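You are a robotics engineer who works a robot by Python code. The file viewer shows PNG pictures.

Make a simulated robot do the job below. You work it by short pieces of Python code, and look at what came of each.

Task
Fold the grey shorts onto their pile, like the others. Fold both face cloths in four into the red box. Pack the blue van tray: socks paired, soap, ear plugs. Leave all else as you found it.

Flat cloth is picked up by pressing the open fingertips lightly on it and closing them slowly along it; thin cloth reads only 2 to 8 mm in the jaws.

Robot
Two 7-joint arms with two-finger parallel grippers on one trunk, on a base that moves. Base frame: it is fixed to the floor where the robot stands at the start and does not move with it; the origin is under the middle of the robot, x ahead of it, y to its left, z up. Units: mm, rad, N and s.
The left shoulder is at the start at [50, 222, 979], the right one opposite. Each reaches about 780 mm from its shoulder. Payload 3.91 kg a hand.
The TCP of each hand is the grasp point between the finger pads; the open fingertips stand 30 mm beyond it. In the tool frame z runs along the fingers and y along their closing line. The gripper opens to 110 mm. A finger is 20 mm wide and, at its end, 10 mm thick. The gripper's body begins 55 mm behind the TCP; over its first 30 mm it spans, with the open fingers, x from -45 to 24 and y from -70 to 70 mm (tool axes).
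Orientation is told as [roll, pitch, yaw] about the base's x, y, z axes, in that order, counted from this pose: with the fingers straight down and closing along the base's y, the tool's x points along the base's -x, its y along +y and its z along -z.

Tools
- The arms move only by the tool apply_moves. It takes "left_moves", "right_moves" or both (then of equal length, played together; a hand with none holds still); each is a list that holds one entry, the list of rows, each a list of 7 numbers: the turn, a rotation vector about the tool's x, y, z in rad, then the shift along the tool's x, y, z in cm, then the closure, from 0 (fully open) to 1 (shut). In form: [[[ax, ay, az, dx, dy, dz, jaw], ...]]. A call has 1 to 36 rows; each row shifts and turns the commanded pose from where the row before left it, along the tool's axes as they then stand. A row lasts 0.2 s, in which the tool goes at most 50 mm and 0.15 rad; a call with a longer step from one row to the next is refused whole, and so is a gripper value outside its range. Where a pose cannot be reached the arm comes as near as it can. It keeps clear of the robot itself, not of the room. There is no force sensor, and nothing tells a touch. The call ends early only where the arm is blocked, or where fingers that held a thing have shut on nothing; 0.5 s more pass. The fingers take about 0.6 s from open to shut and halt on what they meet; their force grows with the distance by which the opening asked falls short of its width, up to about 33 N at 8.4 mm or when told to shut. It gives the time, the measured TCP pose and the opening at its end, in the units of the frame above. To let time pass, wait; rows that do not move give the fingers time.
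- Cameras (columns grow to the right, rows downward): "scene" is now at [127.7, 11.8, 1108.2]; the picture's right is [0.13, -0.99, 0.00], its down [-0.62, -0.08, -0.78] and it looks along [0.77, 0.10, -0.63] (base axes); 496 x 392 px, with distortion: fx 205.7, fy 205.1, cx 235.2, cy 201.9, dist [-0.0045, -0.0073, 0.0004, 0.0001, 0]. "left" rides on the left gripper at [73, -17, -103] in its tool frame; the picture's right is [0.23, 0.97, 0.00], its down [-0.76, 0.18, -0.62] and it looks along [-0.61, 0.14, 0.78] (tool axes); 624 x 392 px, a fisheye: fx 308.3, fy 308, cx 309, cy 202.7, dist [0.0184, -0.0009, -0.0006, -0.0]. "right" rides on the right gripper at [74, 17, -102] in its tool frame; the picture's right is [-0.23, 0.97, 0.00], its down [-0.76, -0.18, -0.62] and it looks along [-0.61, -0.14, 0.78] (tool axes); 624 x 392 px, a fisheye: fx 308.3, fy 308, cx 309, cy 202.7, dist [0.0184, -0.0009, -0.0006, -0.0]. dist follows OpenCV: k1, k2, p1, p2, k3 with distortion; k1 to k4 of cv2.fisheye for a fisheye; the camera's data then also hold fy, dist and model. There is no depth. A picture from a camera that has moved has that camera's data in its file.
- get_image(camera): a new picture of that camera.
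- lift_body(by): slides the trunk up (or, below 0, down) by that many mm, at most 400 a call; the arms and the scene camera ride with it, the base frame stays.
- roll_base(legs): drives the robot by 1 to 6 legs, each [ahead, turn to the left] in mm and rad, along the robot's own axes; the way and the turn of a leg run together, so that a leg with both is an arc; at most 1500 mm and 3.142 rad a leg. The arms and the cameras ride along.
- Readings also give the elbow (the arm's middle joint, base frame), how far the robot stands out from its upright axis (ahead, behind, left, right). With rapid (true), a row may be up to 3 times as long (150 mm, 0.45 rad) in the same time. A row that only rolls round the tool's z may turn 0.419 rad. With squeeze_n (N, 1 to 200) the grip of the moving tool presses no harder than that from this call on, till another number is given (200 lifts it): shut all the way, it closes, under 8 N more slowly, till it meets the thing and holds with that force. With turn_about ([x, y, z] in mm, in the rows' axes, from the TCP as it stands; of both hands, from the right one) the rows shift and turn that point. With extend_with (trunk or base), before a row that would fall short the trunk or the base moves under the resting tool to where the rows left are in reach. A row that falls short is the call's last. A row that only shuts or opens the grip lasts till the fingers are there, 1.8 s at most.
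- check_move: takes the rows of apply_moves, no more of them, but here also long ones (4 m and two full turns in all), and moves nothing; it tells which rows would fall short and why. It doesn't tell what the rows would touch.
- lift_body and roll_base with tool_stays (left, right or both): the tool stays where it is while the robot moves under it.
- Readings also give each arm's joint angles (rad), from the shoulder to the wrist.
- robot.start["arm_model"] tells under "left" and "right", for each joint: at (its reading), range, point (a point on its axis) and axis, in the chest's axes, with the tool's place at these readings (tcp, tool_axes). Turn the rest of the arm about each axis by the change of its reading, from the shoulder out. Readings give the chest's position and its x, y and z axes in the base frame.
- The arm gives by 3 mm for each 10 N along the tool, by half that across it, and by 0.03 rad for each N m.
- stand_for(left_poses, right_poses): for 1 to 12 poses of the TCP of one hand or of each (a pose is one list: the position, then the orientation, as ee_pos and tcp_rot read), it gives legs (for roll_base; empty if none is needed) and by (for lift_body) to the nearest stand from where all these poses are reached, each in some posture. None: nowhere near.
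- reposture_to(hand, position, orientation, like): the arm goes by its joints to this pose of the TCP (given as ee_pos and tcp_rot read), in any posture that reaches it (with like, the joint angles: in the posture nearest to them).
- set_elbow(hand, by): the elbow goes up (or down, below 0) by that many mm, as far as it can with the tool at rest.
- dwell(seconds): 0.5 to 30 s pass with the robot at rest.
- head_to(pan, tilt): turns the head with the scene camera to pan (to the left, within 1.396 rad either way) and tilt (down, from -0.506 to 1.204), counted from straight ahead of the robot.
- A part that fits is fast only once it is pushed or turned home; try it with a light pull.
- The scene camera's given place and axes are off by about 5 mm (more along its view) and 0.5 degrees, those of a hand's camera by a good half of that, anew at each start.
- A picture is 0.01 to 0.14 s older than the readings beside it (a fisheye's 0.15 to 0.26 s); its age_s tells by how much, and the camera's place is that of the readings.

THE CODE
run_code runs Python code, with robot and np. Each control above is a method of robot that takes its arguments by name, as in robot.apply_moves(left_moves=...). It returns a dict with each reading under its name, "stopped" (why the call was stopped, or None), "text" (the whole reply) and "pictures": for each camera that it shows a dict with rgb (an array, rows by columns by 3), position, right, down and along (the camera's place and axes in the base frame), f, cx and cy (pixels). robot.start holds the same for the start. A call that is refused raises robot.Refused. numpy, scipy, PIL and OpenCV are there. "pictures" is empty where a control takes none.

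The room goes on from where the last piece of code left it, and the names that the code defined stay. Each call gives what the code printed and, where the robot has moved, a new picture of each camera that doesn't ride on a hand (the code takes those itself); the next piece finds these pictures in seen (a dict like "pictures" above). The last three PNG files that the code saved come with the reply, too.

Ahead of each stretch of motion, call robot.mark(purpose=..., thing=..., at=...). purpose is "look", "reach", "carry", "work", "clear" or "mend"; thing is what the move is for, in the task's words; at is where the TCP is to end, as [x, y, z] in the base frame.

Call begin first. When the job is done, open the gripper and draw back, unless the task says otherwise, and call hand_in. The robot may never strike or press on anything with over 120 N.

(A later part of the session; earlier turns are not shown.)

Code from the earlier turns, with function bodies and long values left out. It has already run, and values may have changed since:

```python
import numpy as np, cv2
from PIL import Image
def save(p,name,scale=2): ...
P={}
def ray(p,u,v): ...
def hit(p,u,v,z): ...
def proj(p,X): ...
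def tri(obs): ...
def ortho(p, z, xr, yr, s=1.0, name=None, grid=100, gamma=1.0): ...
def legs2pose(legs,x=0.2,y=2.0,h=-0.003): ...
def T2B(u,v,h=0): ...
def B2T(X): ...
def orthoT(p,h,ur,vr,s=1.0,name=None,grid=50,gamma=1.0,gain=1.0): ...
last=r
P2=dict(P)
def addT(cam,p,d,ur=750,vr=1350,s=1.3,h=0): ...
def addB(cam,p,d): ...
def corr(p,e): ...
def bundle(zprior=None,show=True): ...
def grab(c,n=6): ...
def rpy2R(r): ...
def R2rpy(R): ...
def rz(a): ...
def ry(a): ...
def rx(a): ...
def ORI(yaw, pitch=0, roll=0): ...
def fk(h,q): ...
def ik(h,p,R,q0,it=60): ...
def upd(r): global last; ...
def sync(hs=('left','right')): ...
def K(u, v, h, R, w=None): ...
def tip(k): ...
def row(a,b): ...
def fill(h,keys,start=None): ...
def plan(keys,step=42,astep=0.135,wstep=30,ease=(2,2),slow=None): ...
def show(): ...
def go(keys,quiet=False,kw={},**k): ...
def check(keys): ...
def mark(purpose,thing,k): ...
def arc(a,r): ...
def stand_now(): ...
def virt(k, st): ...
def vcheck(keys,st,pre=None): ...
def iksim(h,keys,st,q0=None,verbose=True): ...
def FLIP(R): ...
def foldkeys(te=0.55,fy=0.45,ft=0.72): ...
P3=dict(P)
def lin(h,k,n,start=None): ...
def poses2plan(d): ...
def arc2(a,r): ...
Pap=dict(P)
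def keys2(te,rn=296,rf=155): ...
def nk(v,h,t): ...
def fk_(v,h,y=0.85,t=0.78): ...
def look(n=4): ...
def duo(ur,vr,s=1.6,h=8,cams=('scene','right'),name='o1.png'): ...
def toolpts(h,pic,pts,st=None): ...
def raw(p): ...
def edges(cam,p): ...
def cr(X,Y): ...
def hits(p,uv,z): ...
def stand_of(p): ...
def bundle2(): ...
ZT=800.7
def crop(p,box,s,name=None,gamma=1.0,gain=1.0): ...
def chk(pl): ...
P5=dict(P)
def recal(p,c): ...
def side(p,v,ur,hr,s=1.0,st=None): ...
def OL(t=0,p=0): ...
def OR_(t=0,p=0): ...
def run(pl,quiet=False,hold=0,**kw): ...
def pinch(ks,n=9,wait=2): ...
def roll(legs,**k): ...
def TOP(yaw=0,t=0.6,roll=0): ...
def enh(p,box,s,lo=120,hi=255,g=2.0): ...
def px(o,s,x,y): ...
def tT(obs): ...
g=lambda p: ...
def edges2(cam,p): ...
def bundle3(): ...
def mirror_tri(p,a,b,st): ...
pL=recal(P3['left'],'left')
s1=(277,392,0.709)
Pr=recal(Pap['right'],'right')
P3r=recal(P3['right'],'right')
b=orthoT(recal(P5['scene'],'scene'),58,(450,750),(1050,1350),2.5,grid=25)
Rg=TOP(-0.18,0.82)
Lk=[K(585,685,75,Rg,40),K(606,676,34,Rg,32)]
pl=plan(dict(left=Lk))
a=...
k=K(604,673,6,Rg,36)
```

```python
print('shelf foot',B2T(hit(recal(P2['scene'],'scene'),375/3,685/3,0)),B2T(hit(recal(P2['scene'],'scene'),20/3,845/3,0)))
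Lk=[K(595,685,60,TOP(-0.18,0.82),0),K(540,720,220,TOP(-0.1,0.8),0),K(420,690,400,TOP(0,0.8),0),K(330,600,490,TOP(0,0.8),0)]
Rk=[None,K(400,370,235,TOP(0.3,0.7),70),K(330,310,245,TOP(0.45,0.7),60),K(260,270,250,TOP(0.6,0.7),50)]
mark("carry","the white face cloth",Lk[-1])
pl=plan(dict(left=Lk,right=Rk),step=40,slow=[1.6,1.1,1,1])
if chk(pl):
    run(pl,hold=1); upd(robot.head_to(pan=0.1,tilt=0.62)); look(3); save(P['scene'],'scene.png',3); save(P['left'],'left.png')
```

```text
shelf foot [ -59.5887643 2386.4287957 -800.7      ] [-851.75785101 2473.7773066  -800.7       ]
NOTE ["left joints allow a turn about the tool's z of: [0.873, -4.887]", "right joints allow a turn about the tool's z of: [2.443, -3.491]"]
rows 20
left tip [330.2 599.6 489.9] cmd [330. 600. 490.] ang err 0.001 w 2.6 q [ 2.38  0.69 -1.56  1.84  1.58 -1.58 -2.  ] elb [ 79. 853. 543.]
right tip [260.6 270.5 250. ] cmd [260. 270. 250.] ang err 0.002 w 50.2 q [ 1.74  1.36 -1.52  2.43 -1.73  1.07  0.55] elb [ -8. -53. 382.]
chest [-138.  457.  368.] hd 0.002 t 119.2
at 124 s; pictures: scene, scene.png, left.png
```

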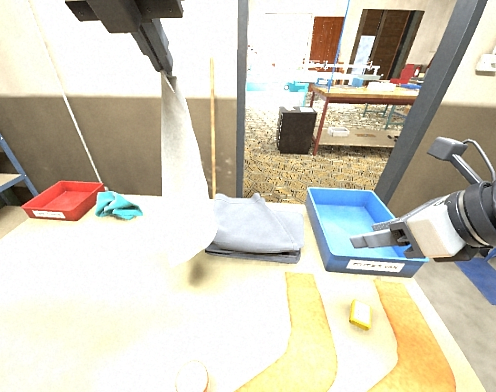

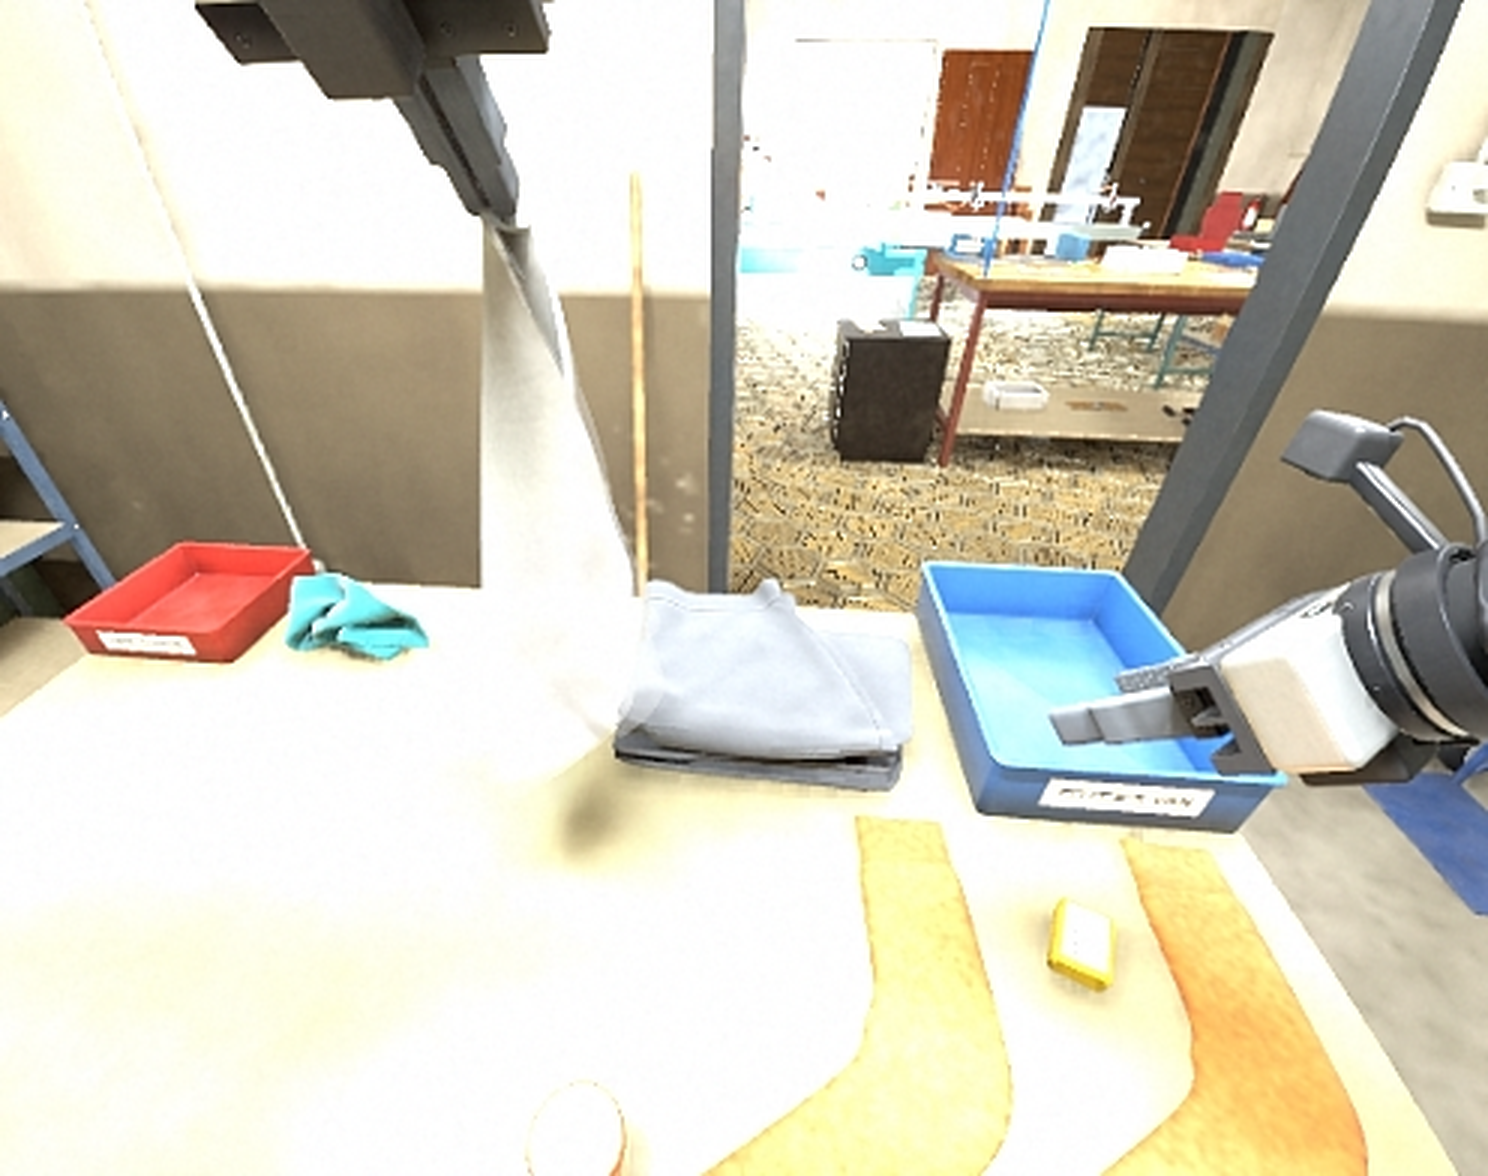

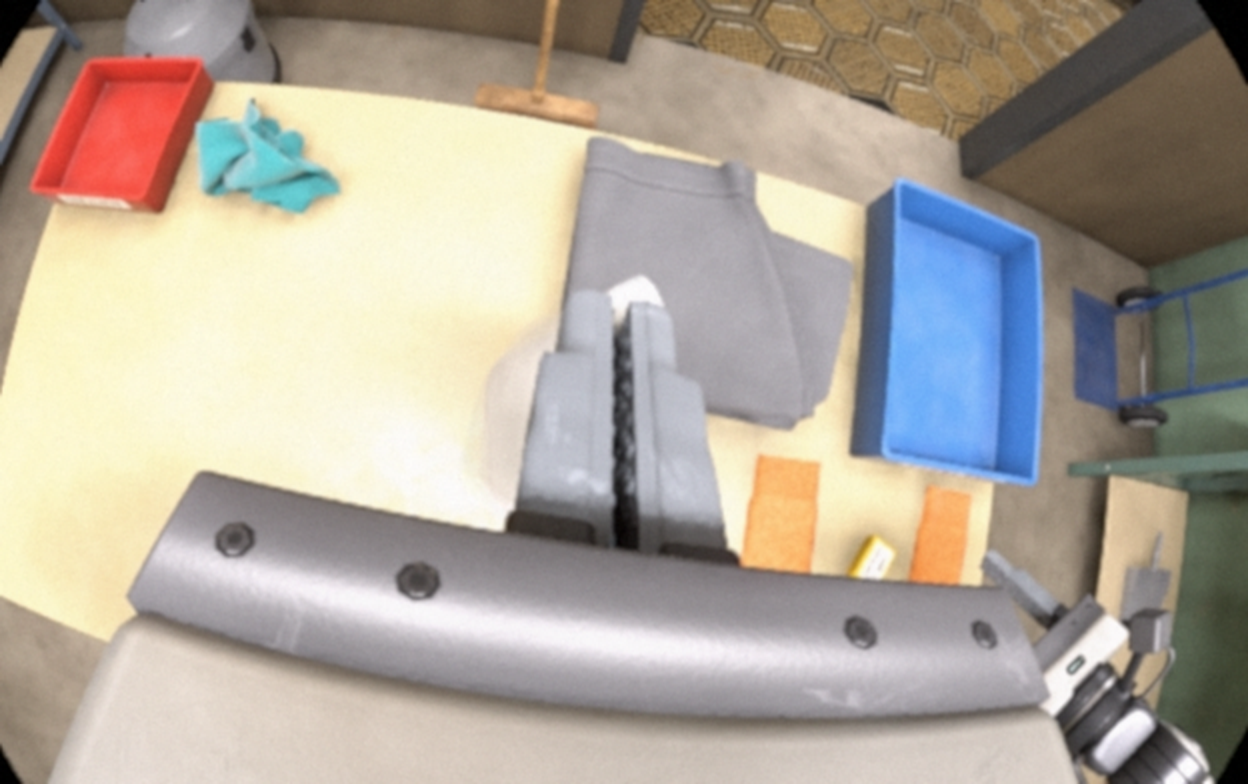

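```python
Rk=[K(250,380,235,TOP(1.15,1.45),60)]
mark("reach","the white face cloth's second corner",Rk[-1])
pl=plan(dict(right=Rk))
if chk(pl):
    run(pl,hold=3); look(1); save(P['right'],'right.png'); 
    Image.fromarray(enh(P['scene'],(120,60,260,290),5,120,256,3)).save('o1.png')
    t0=robot.get_image(camera='right')['time']; print(t0)
```

```text
NOTE ["right joints allow a turn about the tool's z of: [6.109, -2.269]"]
rows 12
left tip [330.3 599.8 489.8] cmd [330. 600. 490.] ang err 0.001 w 2.6 q [ 2.4   0.69 -1.58  1.84  1.59 -1.57 -1.99] elb [ 76. 853. 545.]
right tip [250.7 380.5 235.3] cmd [250. 380. 235.] ang err 0.003 w 60.2 q [ 0.66  1.27 -1.01  2.3  -0.63  0.18 -1.36] elb [-15. -45. 292.]
chest [-138.  457.  368.] hd 0.002 t 127.2
Traceback (most recent call last):
  File "code50", line 8, in <module>
    t0=robot.get_image(camera='right')['time']; print(t0)
       ~~~~~~~~~~~~~~~~~~~~~~~~~~~~~~~^^^^^^^^
KeyError: 'time'
at 127 s; pictures: scene, right.png, o1.png
```

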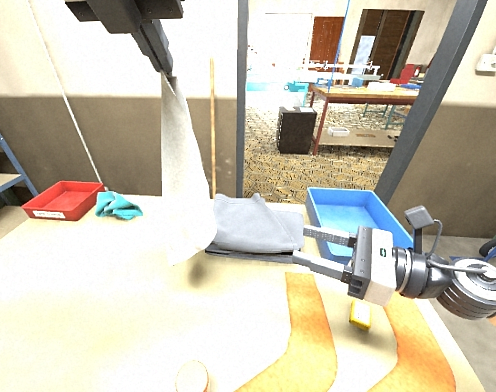

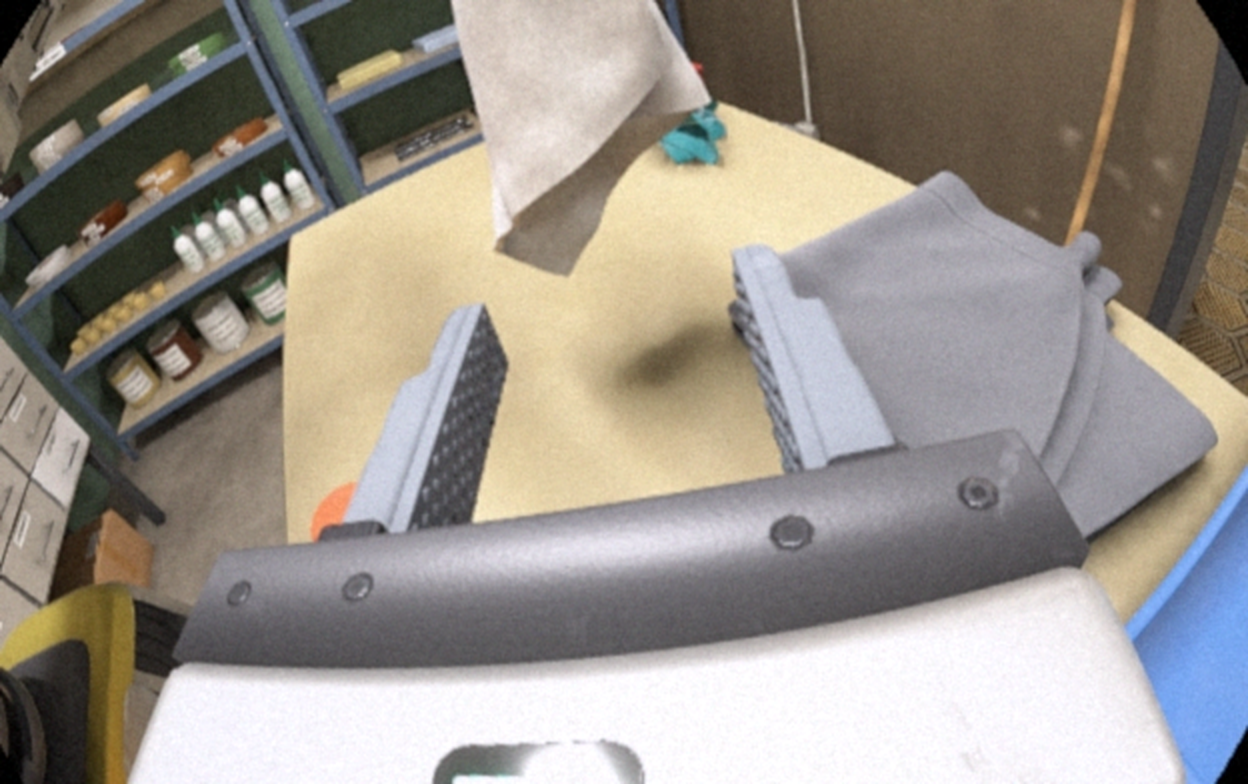

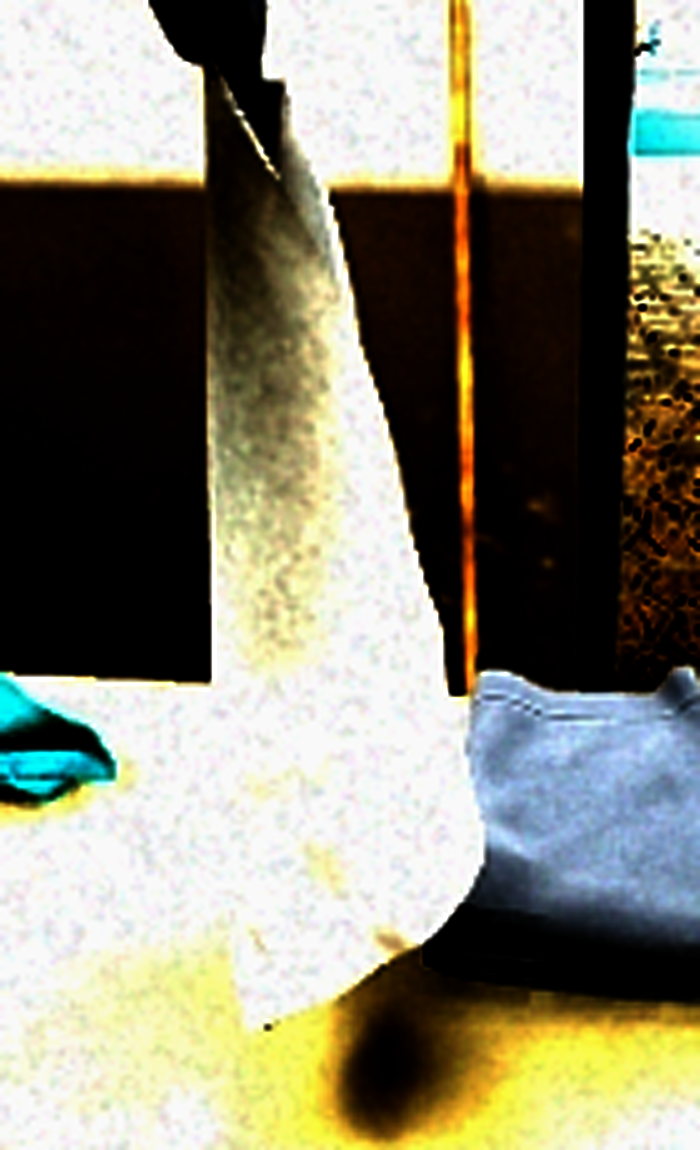

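```python
for y,t in [(-1.57,0.8),(-1.57,0.5),(-1.3,0.8),(-1.3,0.5),(-1.0,0.8)]:
    print(y,t); check(dict(left=[K(305,660,485,TOP(y/2,(t+.8)/2),0),K(280,720,480,TOP(y,t),0)]))
iksim('left',[K(305,660,485,TOP(-.7,.7),0),K(280,720,480,TOP(-1.57,.6),0)],stand_now());
```

```text
-1.57 0.8
left hand would fall short: row 2 (row 2: joint 7 at its end (1 is at the shoulder); short by 65.0 mm and 0.75 rad; another posture of the arm reaches the last pose; with extend_with the robot looks for a place from which the rows are in reach)
-1.57 0.5
left hand would fall short: row 2 (row 2: joint 6, 7 at its end (1 is at the shoulder); short by 59.0 mm and 0.733 rad; another posture of the arm reaches the last pose; with extend_with the robot looks for a place from which the rows are in reach)
-1.3 0.8
left hand would fall short: row 2 (row 2: joint 7 at its end (1 is at the shoulder); short by 53.0 mm and 0.489 rad; another posture of the arm reaches the last pose; with extend_with the robot looks for a place from which the rows are in reach)
-1.3 0.5
left hand would fall short: row 2 (row 2: joint 7 at its end (1 is at the shoulder); short by 49.0 mm and 0.506 rad; another posture of the arm reaches the last pose; with extend_with the robot looks for a place from which the rows are in reach)
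-1.0 0.8
left hand would fall short: row 2 (row 2: joint 6, 7 at its end (1 is at the shoulder); short by 27.0 mm and 0.192 rad; another posture of the arm reaches the last pose; with extend_with the robot looks for a place from which the rows are in reach)
l [305. 660. 485.] err 0 0.00 [ 2.24  1.02 -1.42  1.73  1.98 -1.5  -2.96] reach 409 elb [ 44. 923. 478.] wr [197. 751. 653.]
l [280. 720. 480.] err 108 0.41 [ 1.53  0.76 -0.34  1.73  2.12 -1.99 -2.98] reach 410 elb [133. 879. 377.] wr [191. 791. 646.]
at 127 s; pictures: scene
```

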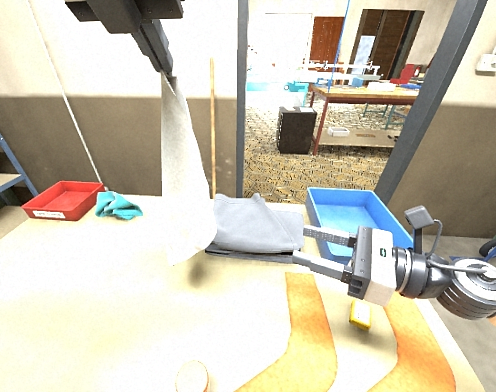

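```python
Lk=[K(190,670,480,TOP(-0.72,0.75),0)]; Rk=[K(300,480,225,TOP(1.95,1.5),55)]
mark("reach","the white face cloth's second corner",Rk[-1])
pl=plan(dict(left=Lk,right=Rk),step=25,astep=0.1,ease=(3,3))
if chk(pl):
    run(pl,hold=5); look(1); save(P['right'],'right.png'); 
    Image.fromarray(enh(P['scene'],(0,60,260,392),4,120,256,2)).save('o1.png')
```

```text
NOTE ["left joints allow a turn about the tool's z of: [0.175, -5.934]", "right joints allow a turn about the tool's z of: [5.236, -1.745]"]
rows 17
left tip [190.8 669.7 479.2] cmd [190. 670. 480.] ang err 0.001 w 2.6 q [ 2.37  1.28 -1.31  2.08  2.14 -1.56 -2.81] elb [-19. 959. 445.]
right tip [300.3 480.7 225.4] cmd [300. 480. 225.] ang err 0.004 w 54.1 q [ 1.02  0.5  -1.09  1.32 -0.6   1.27 -1.5 ] elb [147. 108. 234.]
chest [-138.  457.  368.] hd 0.002 t 130.9
at 132 s; pictures: scene, right.png, o1.png
```

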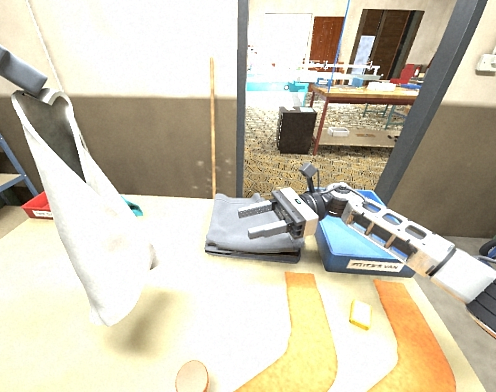

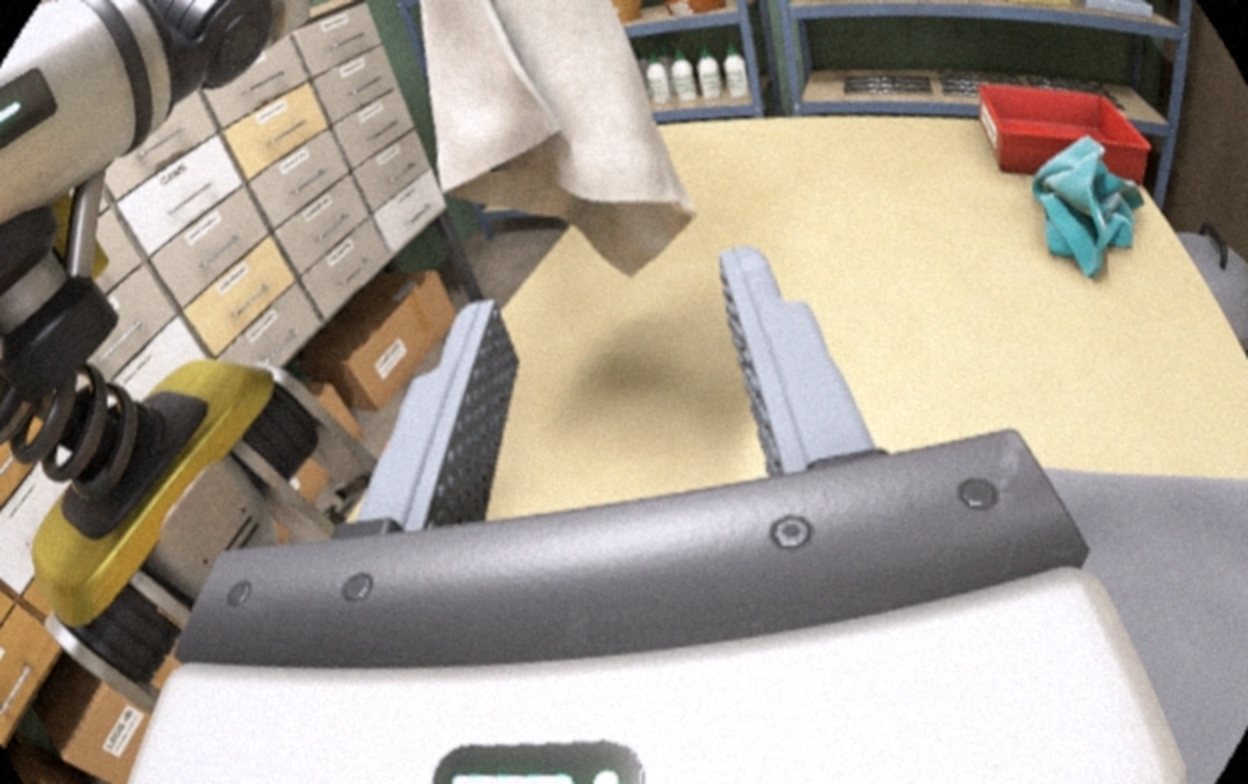

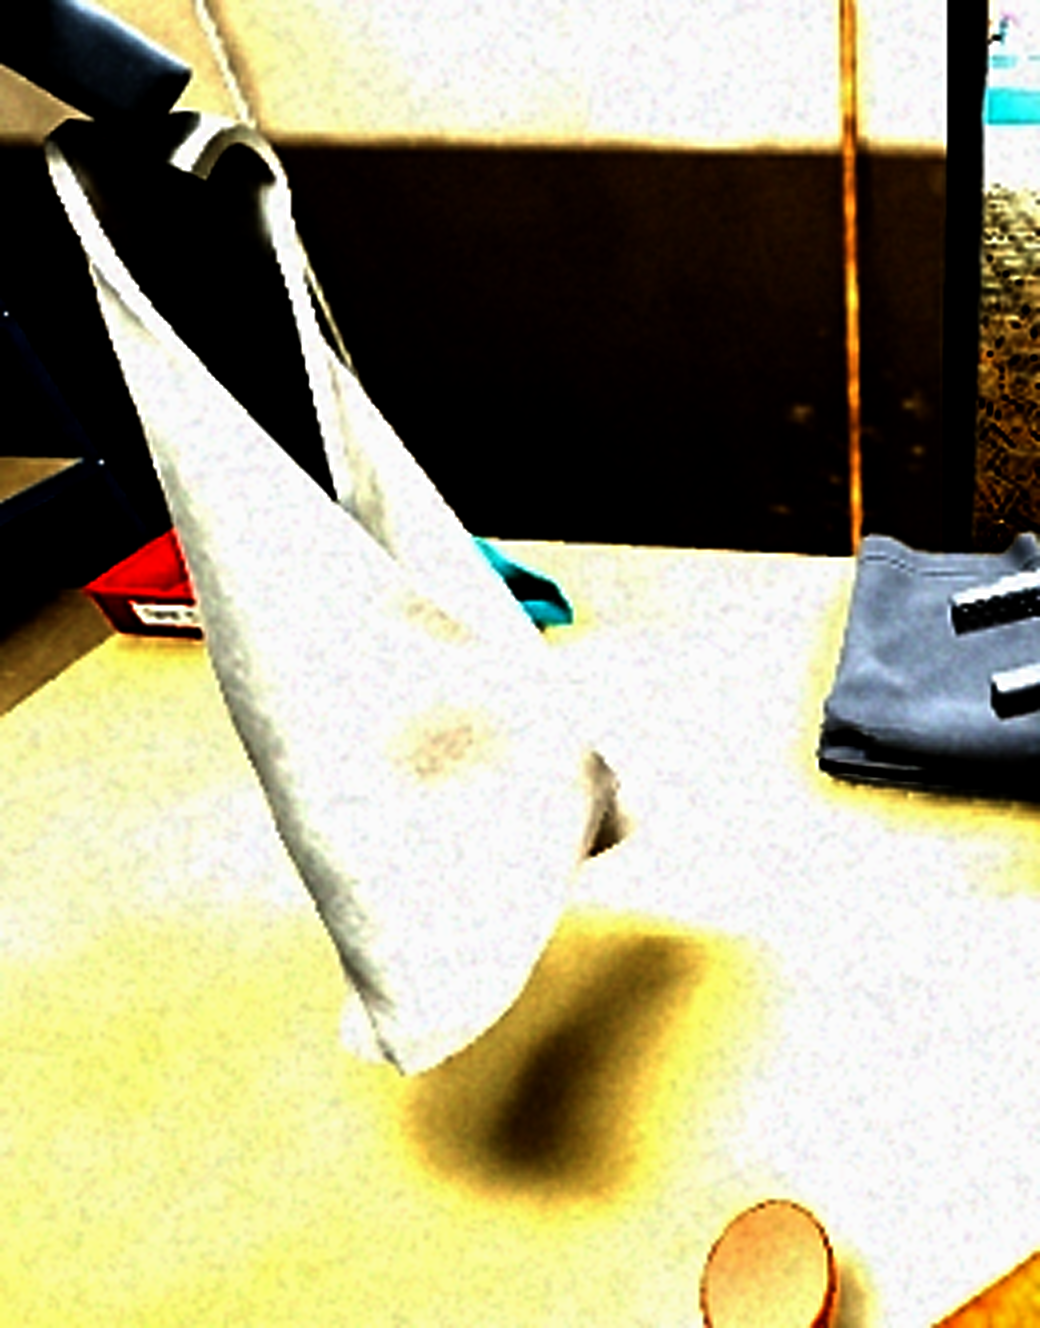

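```python
ims=[]
for i in range(3):
    p=grab('right',1); ims.append(enh(p,(190,0,370,160),3,20,250,1.2))
Image.fromarray(np.hstack(ims)).save('o1.png')
```

```text
at 133 s; pictures: o1.png
```

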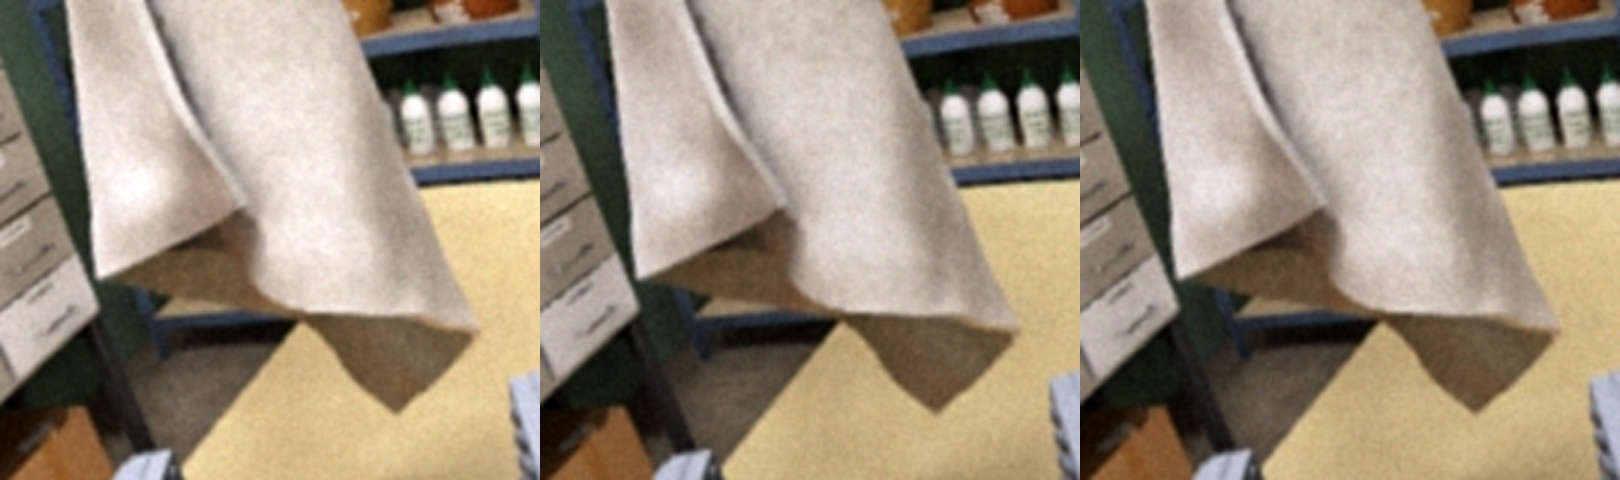

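```python
look(8)
Image.fromarray(enh(P['right'],(190,0,370,160),7,40,250,1.5)).save('o1.png')
Image.fromarray(enh(P['scene'],(0,70,190,350),5,150,256,2)).save('o2.png')
save(P['left'],'left.png')
```

```text
at 133 s; pictures: o1.png, o2.png, left.png
```

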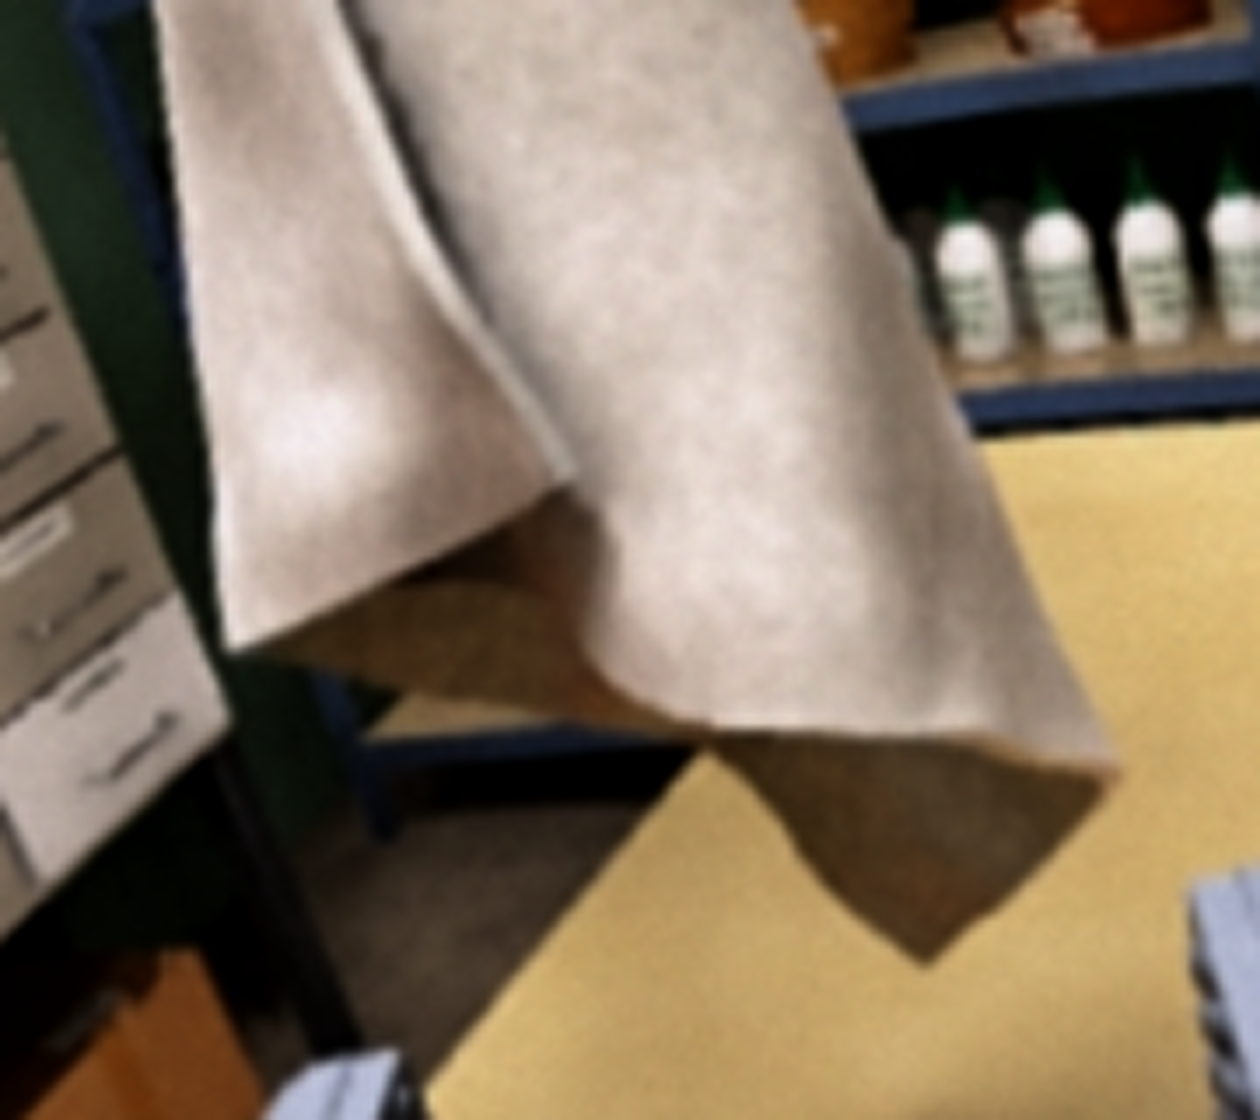

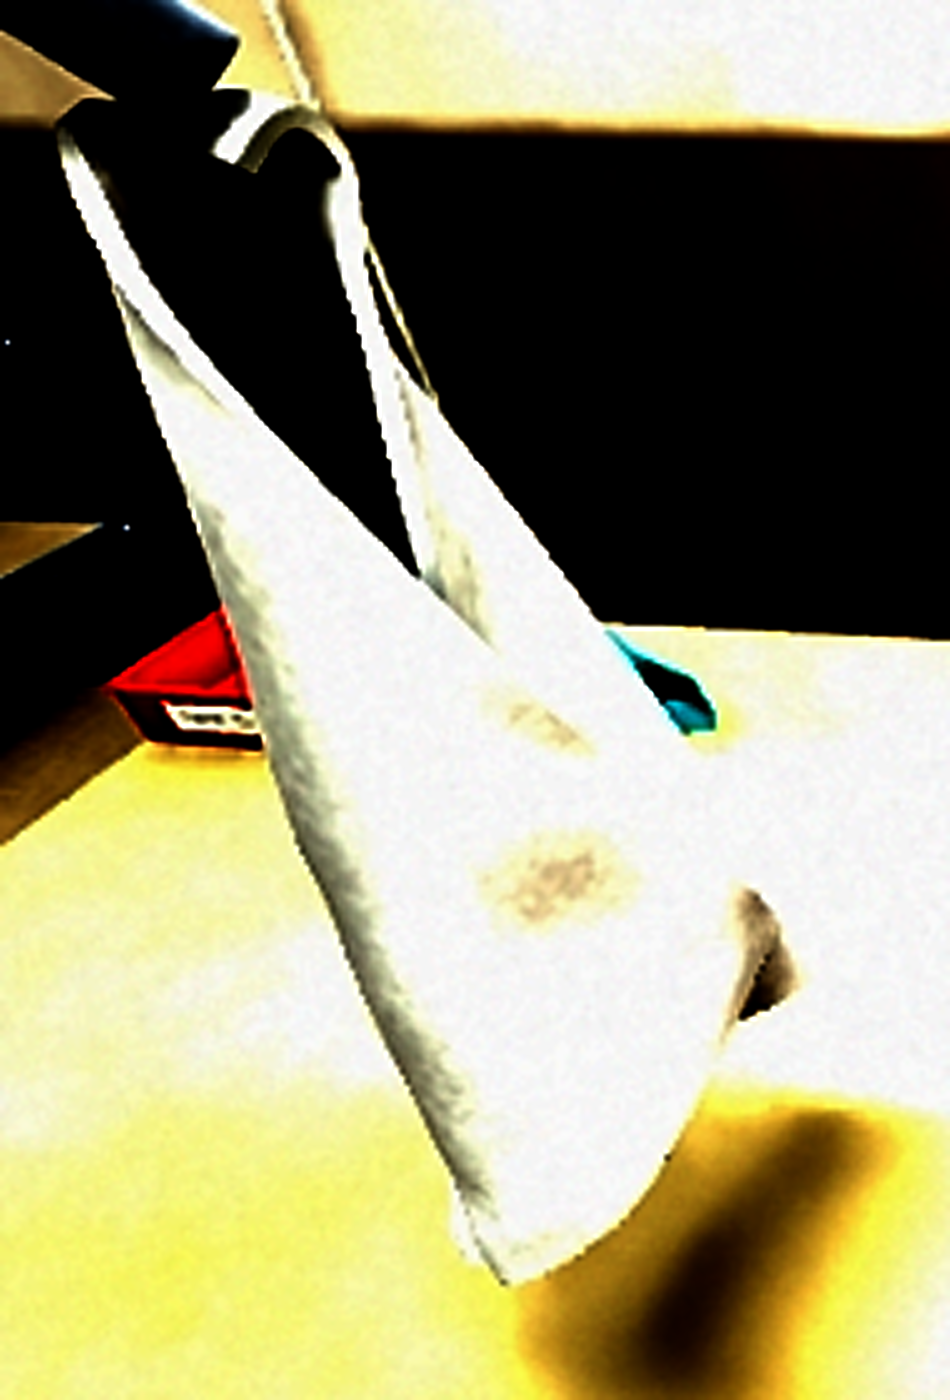

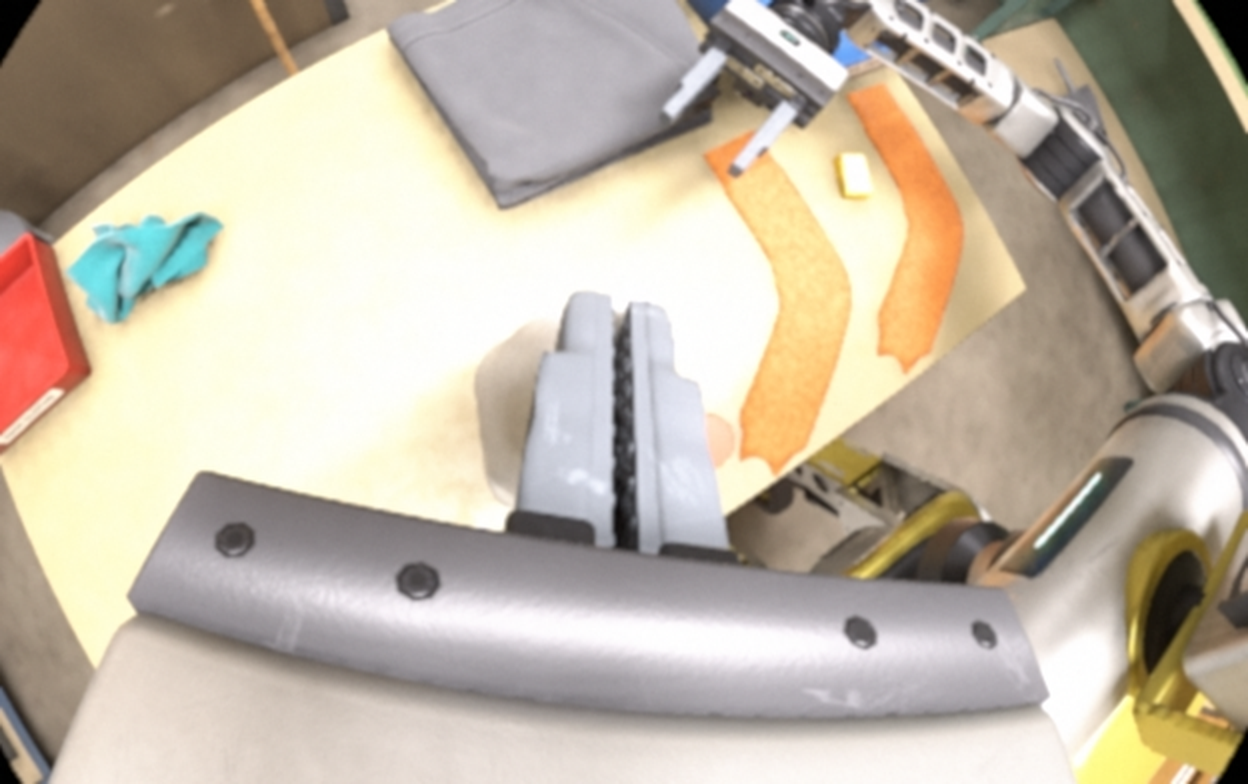

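```python
def epi(pa,uv,pb,im,o,s,col,rng=range(150,520,25)):
    d=ray(pa,*uv)
    for t in rng:
        X=pa['position']+t*d; q=(proj(pb,X)+.5-np.array(o))*s
        if np.isfinite(q).all():
            cv2.circle(im,(int(q[0]),int(q[1])),2,col,-1); cv2.putText(im,str(t),(int(q[0])+3,int(q[1])-3),0,.35,col,1)
im=np.ascontiguousarray(enh(P['scene'],(0,70,190,350),5,200,256,1.5))
pts={'B':(570,475),'fold':(230,650),'bot':(925,965),'rf':(1120,770),'e':(345,20)}
for (n,q),col in zip(pts.items(),[(255,0,0),(0,160,0),(0,0,255),(200,0,200),(0,150,150)]):
    epi(P['right'],px((190,0),7,*q),P['scene'],im,(0,70),5,col,range(225,450,25))
    d=ray(P['right'],*px((190,0),7,*q)); print(n,[np.round(B2T(P['right']['position']+t*d)).tolist() for t in (275,300,325,350,400)])
Image.fromarray(im).save('o1.png')
```

```text
B [[226.0, 590.0, 236.0], [213.0, 611.0, 229.0], [200.0, 631.0, 222.0], [187.0, 652.0, 215.0], [162.0, 692.0, 202.0]]
fold [[189.0, 561.0, 230.0], [173.0, 579.0, 222.0], [157.0, 596.0, 215.0], [141.0, 614.0, 208.0], [109.0, 650.0, 193.0]]
bot [[262.0, 578.0, 170.0], [252.0, 598.0, 157.0], [243.0, 617.0, 144.0], [234.0, 636.0, 132.0], [215.0, 675.0, 106.0]]
rf [[285.0, 598.0, 187.0], [278.0, 619.0, 175.0], [271.0, 640.0, 164.0], [263.0, 662.0, 153.0], [249.0, 704.0, 131.0]]
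e [[213.0, 594.0, 298.0], [199.0, 614.0, 296.0], [185.0, 635.0, 295.0], [171.0, 656.0, 294.0], [143.0, 697.0, 292.0]]
at 133 s; pictures: o1.png
```

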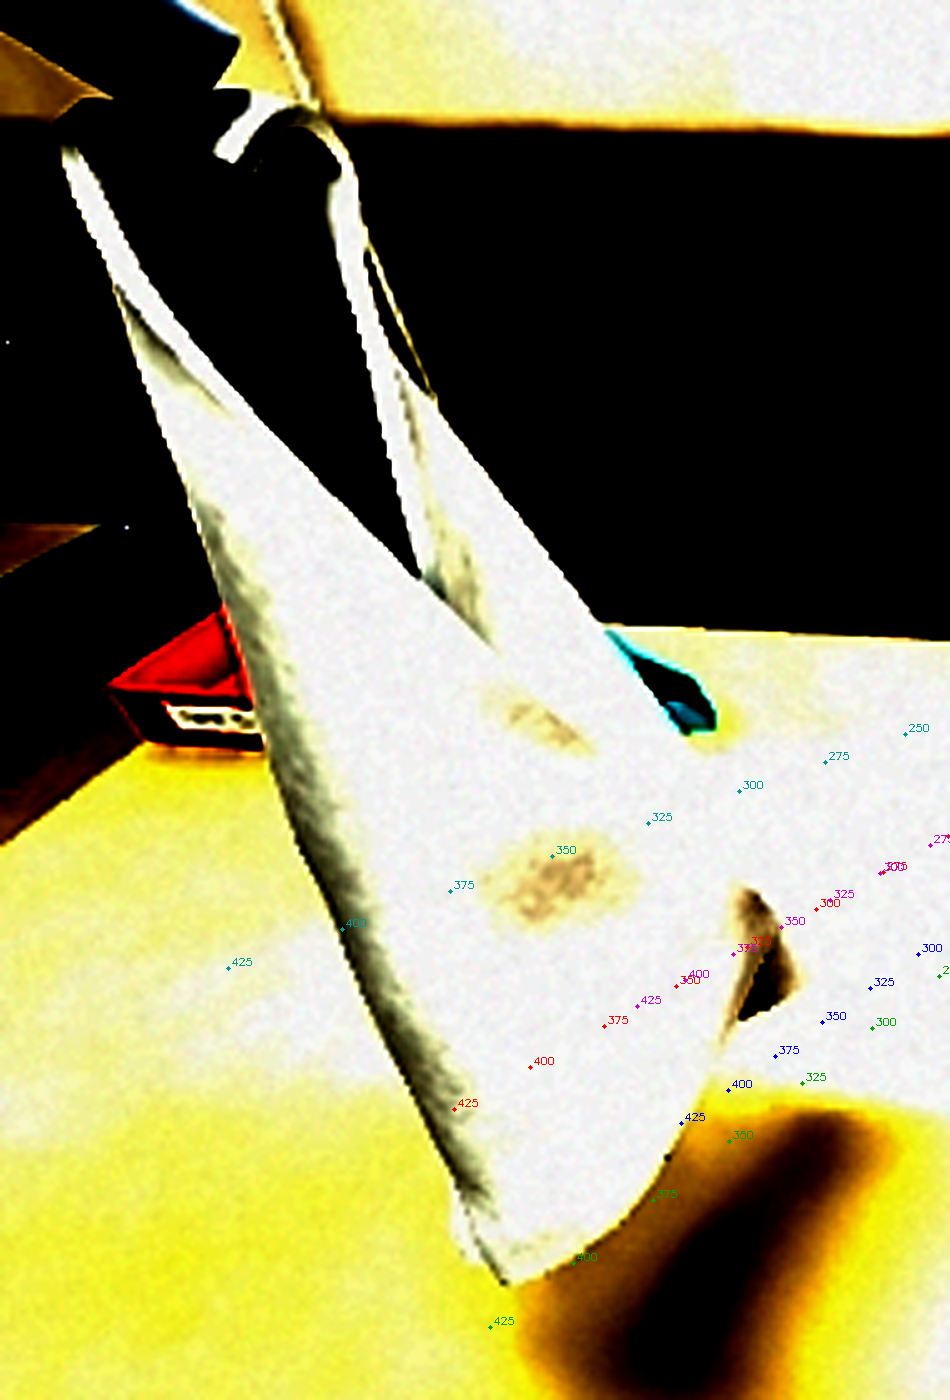

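```python
Lk=[K(420,720,490,TOP(0.4,1.55),0)]; Rk=[K(300,540,240,TOP(0.9,1.5),55)]
mark("reach","the white face cloth's second corner",Rk[-1])
pl=plan(dict(left=Lk,right=Rk),step=30,astep=0.12,ease=(3,3))
if chk(pl):
    run(pl,hold=5); look(1); save(P['right'],'right.png'); 
    Image.fromarray(enh(P['scene'],(40,50,240,300),4,120,256,2)).save('o1.png'); save(P['left'],'left.png')
```

```text
NOTE ["left joints allow a turn about the tool's z of: [1.92, -6.283]", "right joints allow a turn about the tool's z of: [4.887, -2.443]"]
rows 20
left tip [420.6 719.6 489.3] cmd [420. 720. 490.] ang err 0.004 w 2.2 q [ 2.08  0.87 -1.7   2.07  0.43 -1.59 -1.64] elb [ 95. 894. 466.]
right tip [300.8 540.1 240. ] cmd [300. 540. 240.] ang err 0.003 w 54.1 q [ 1.51  0.56 -1.94  2.18 -0.48 -0.79 -1.22] elb [175.  94. 345.]
chest [-138.  457.  368.] hd 0.002 t 137.5
at 139 s; pictures: scene, right.png, o1.png, left.png
```

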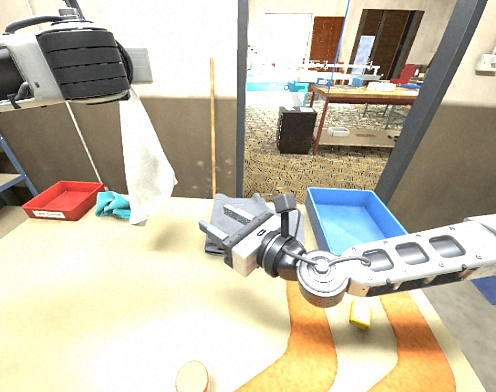

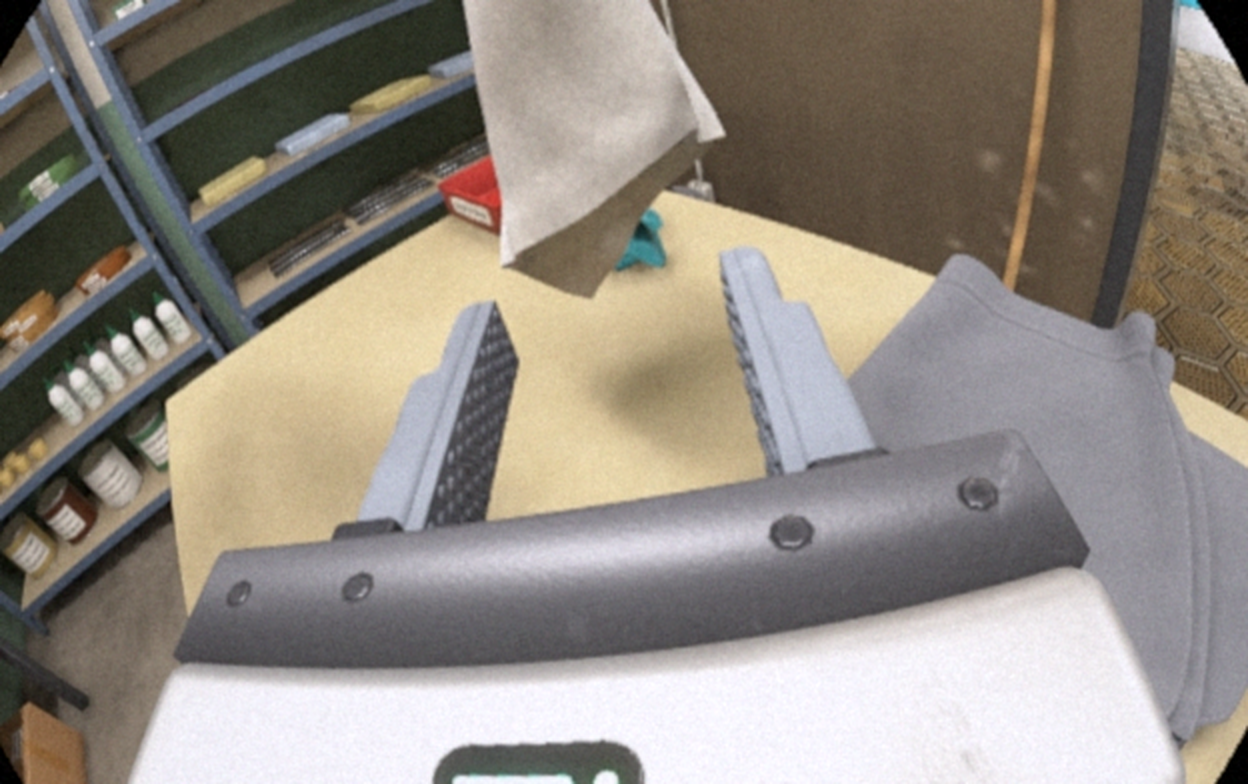

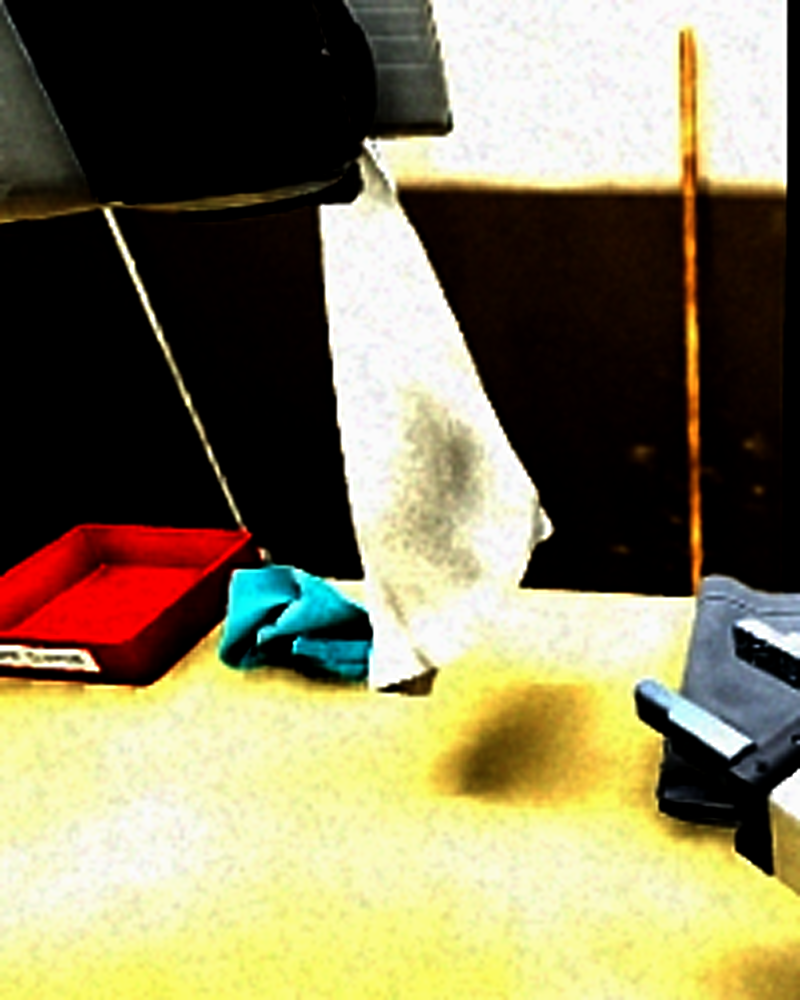

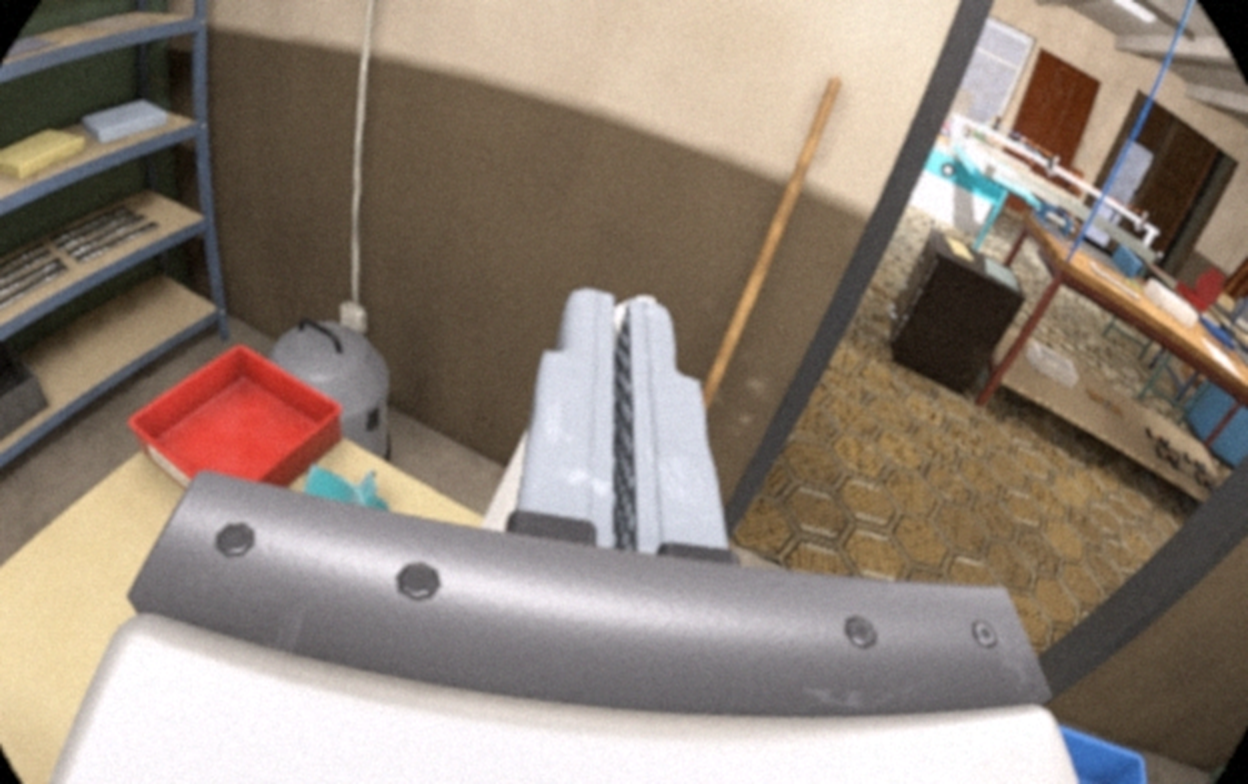

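```python
look(6); print(last['left_gripper_width'])
Image.fromarray(np.hstack([enh(P['right'],(230,0,380,160),6,40,250,1.5),enh(P['scene'],(105,110,200,230),8,100,256,2.5)])).save('o1.png')
```

```text
2.2
at 142 s; pictures: o1.png
```

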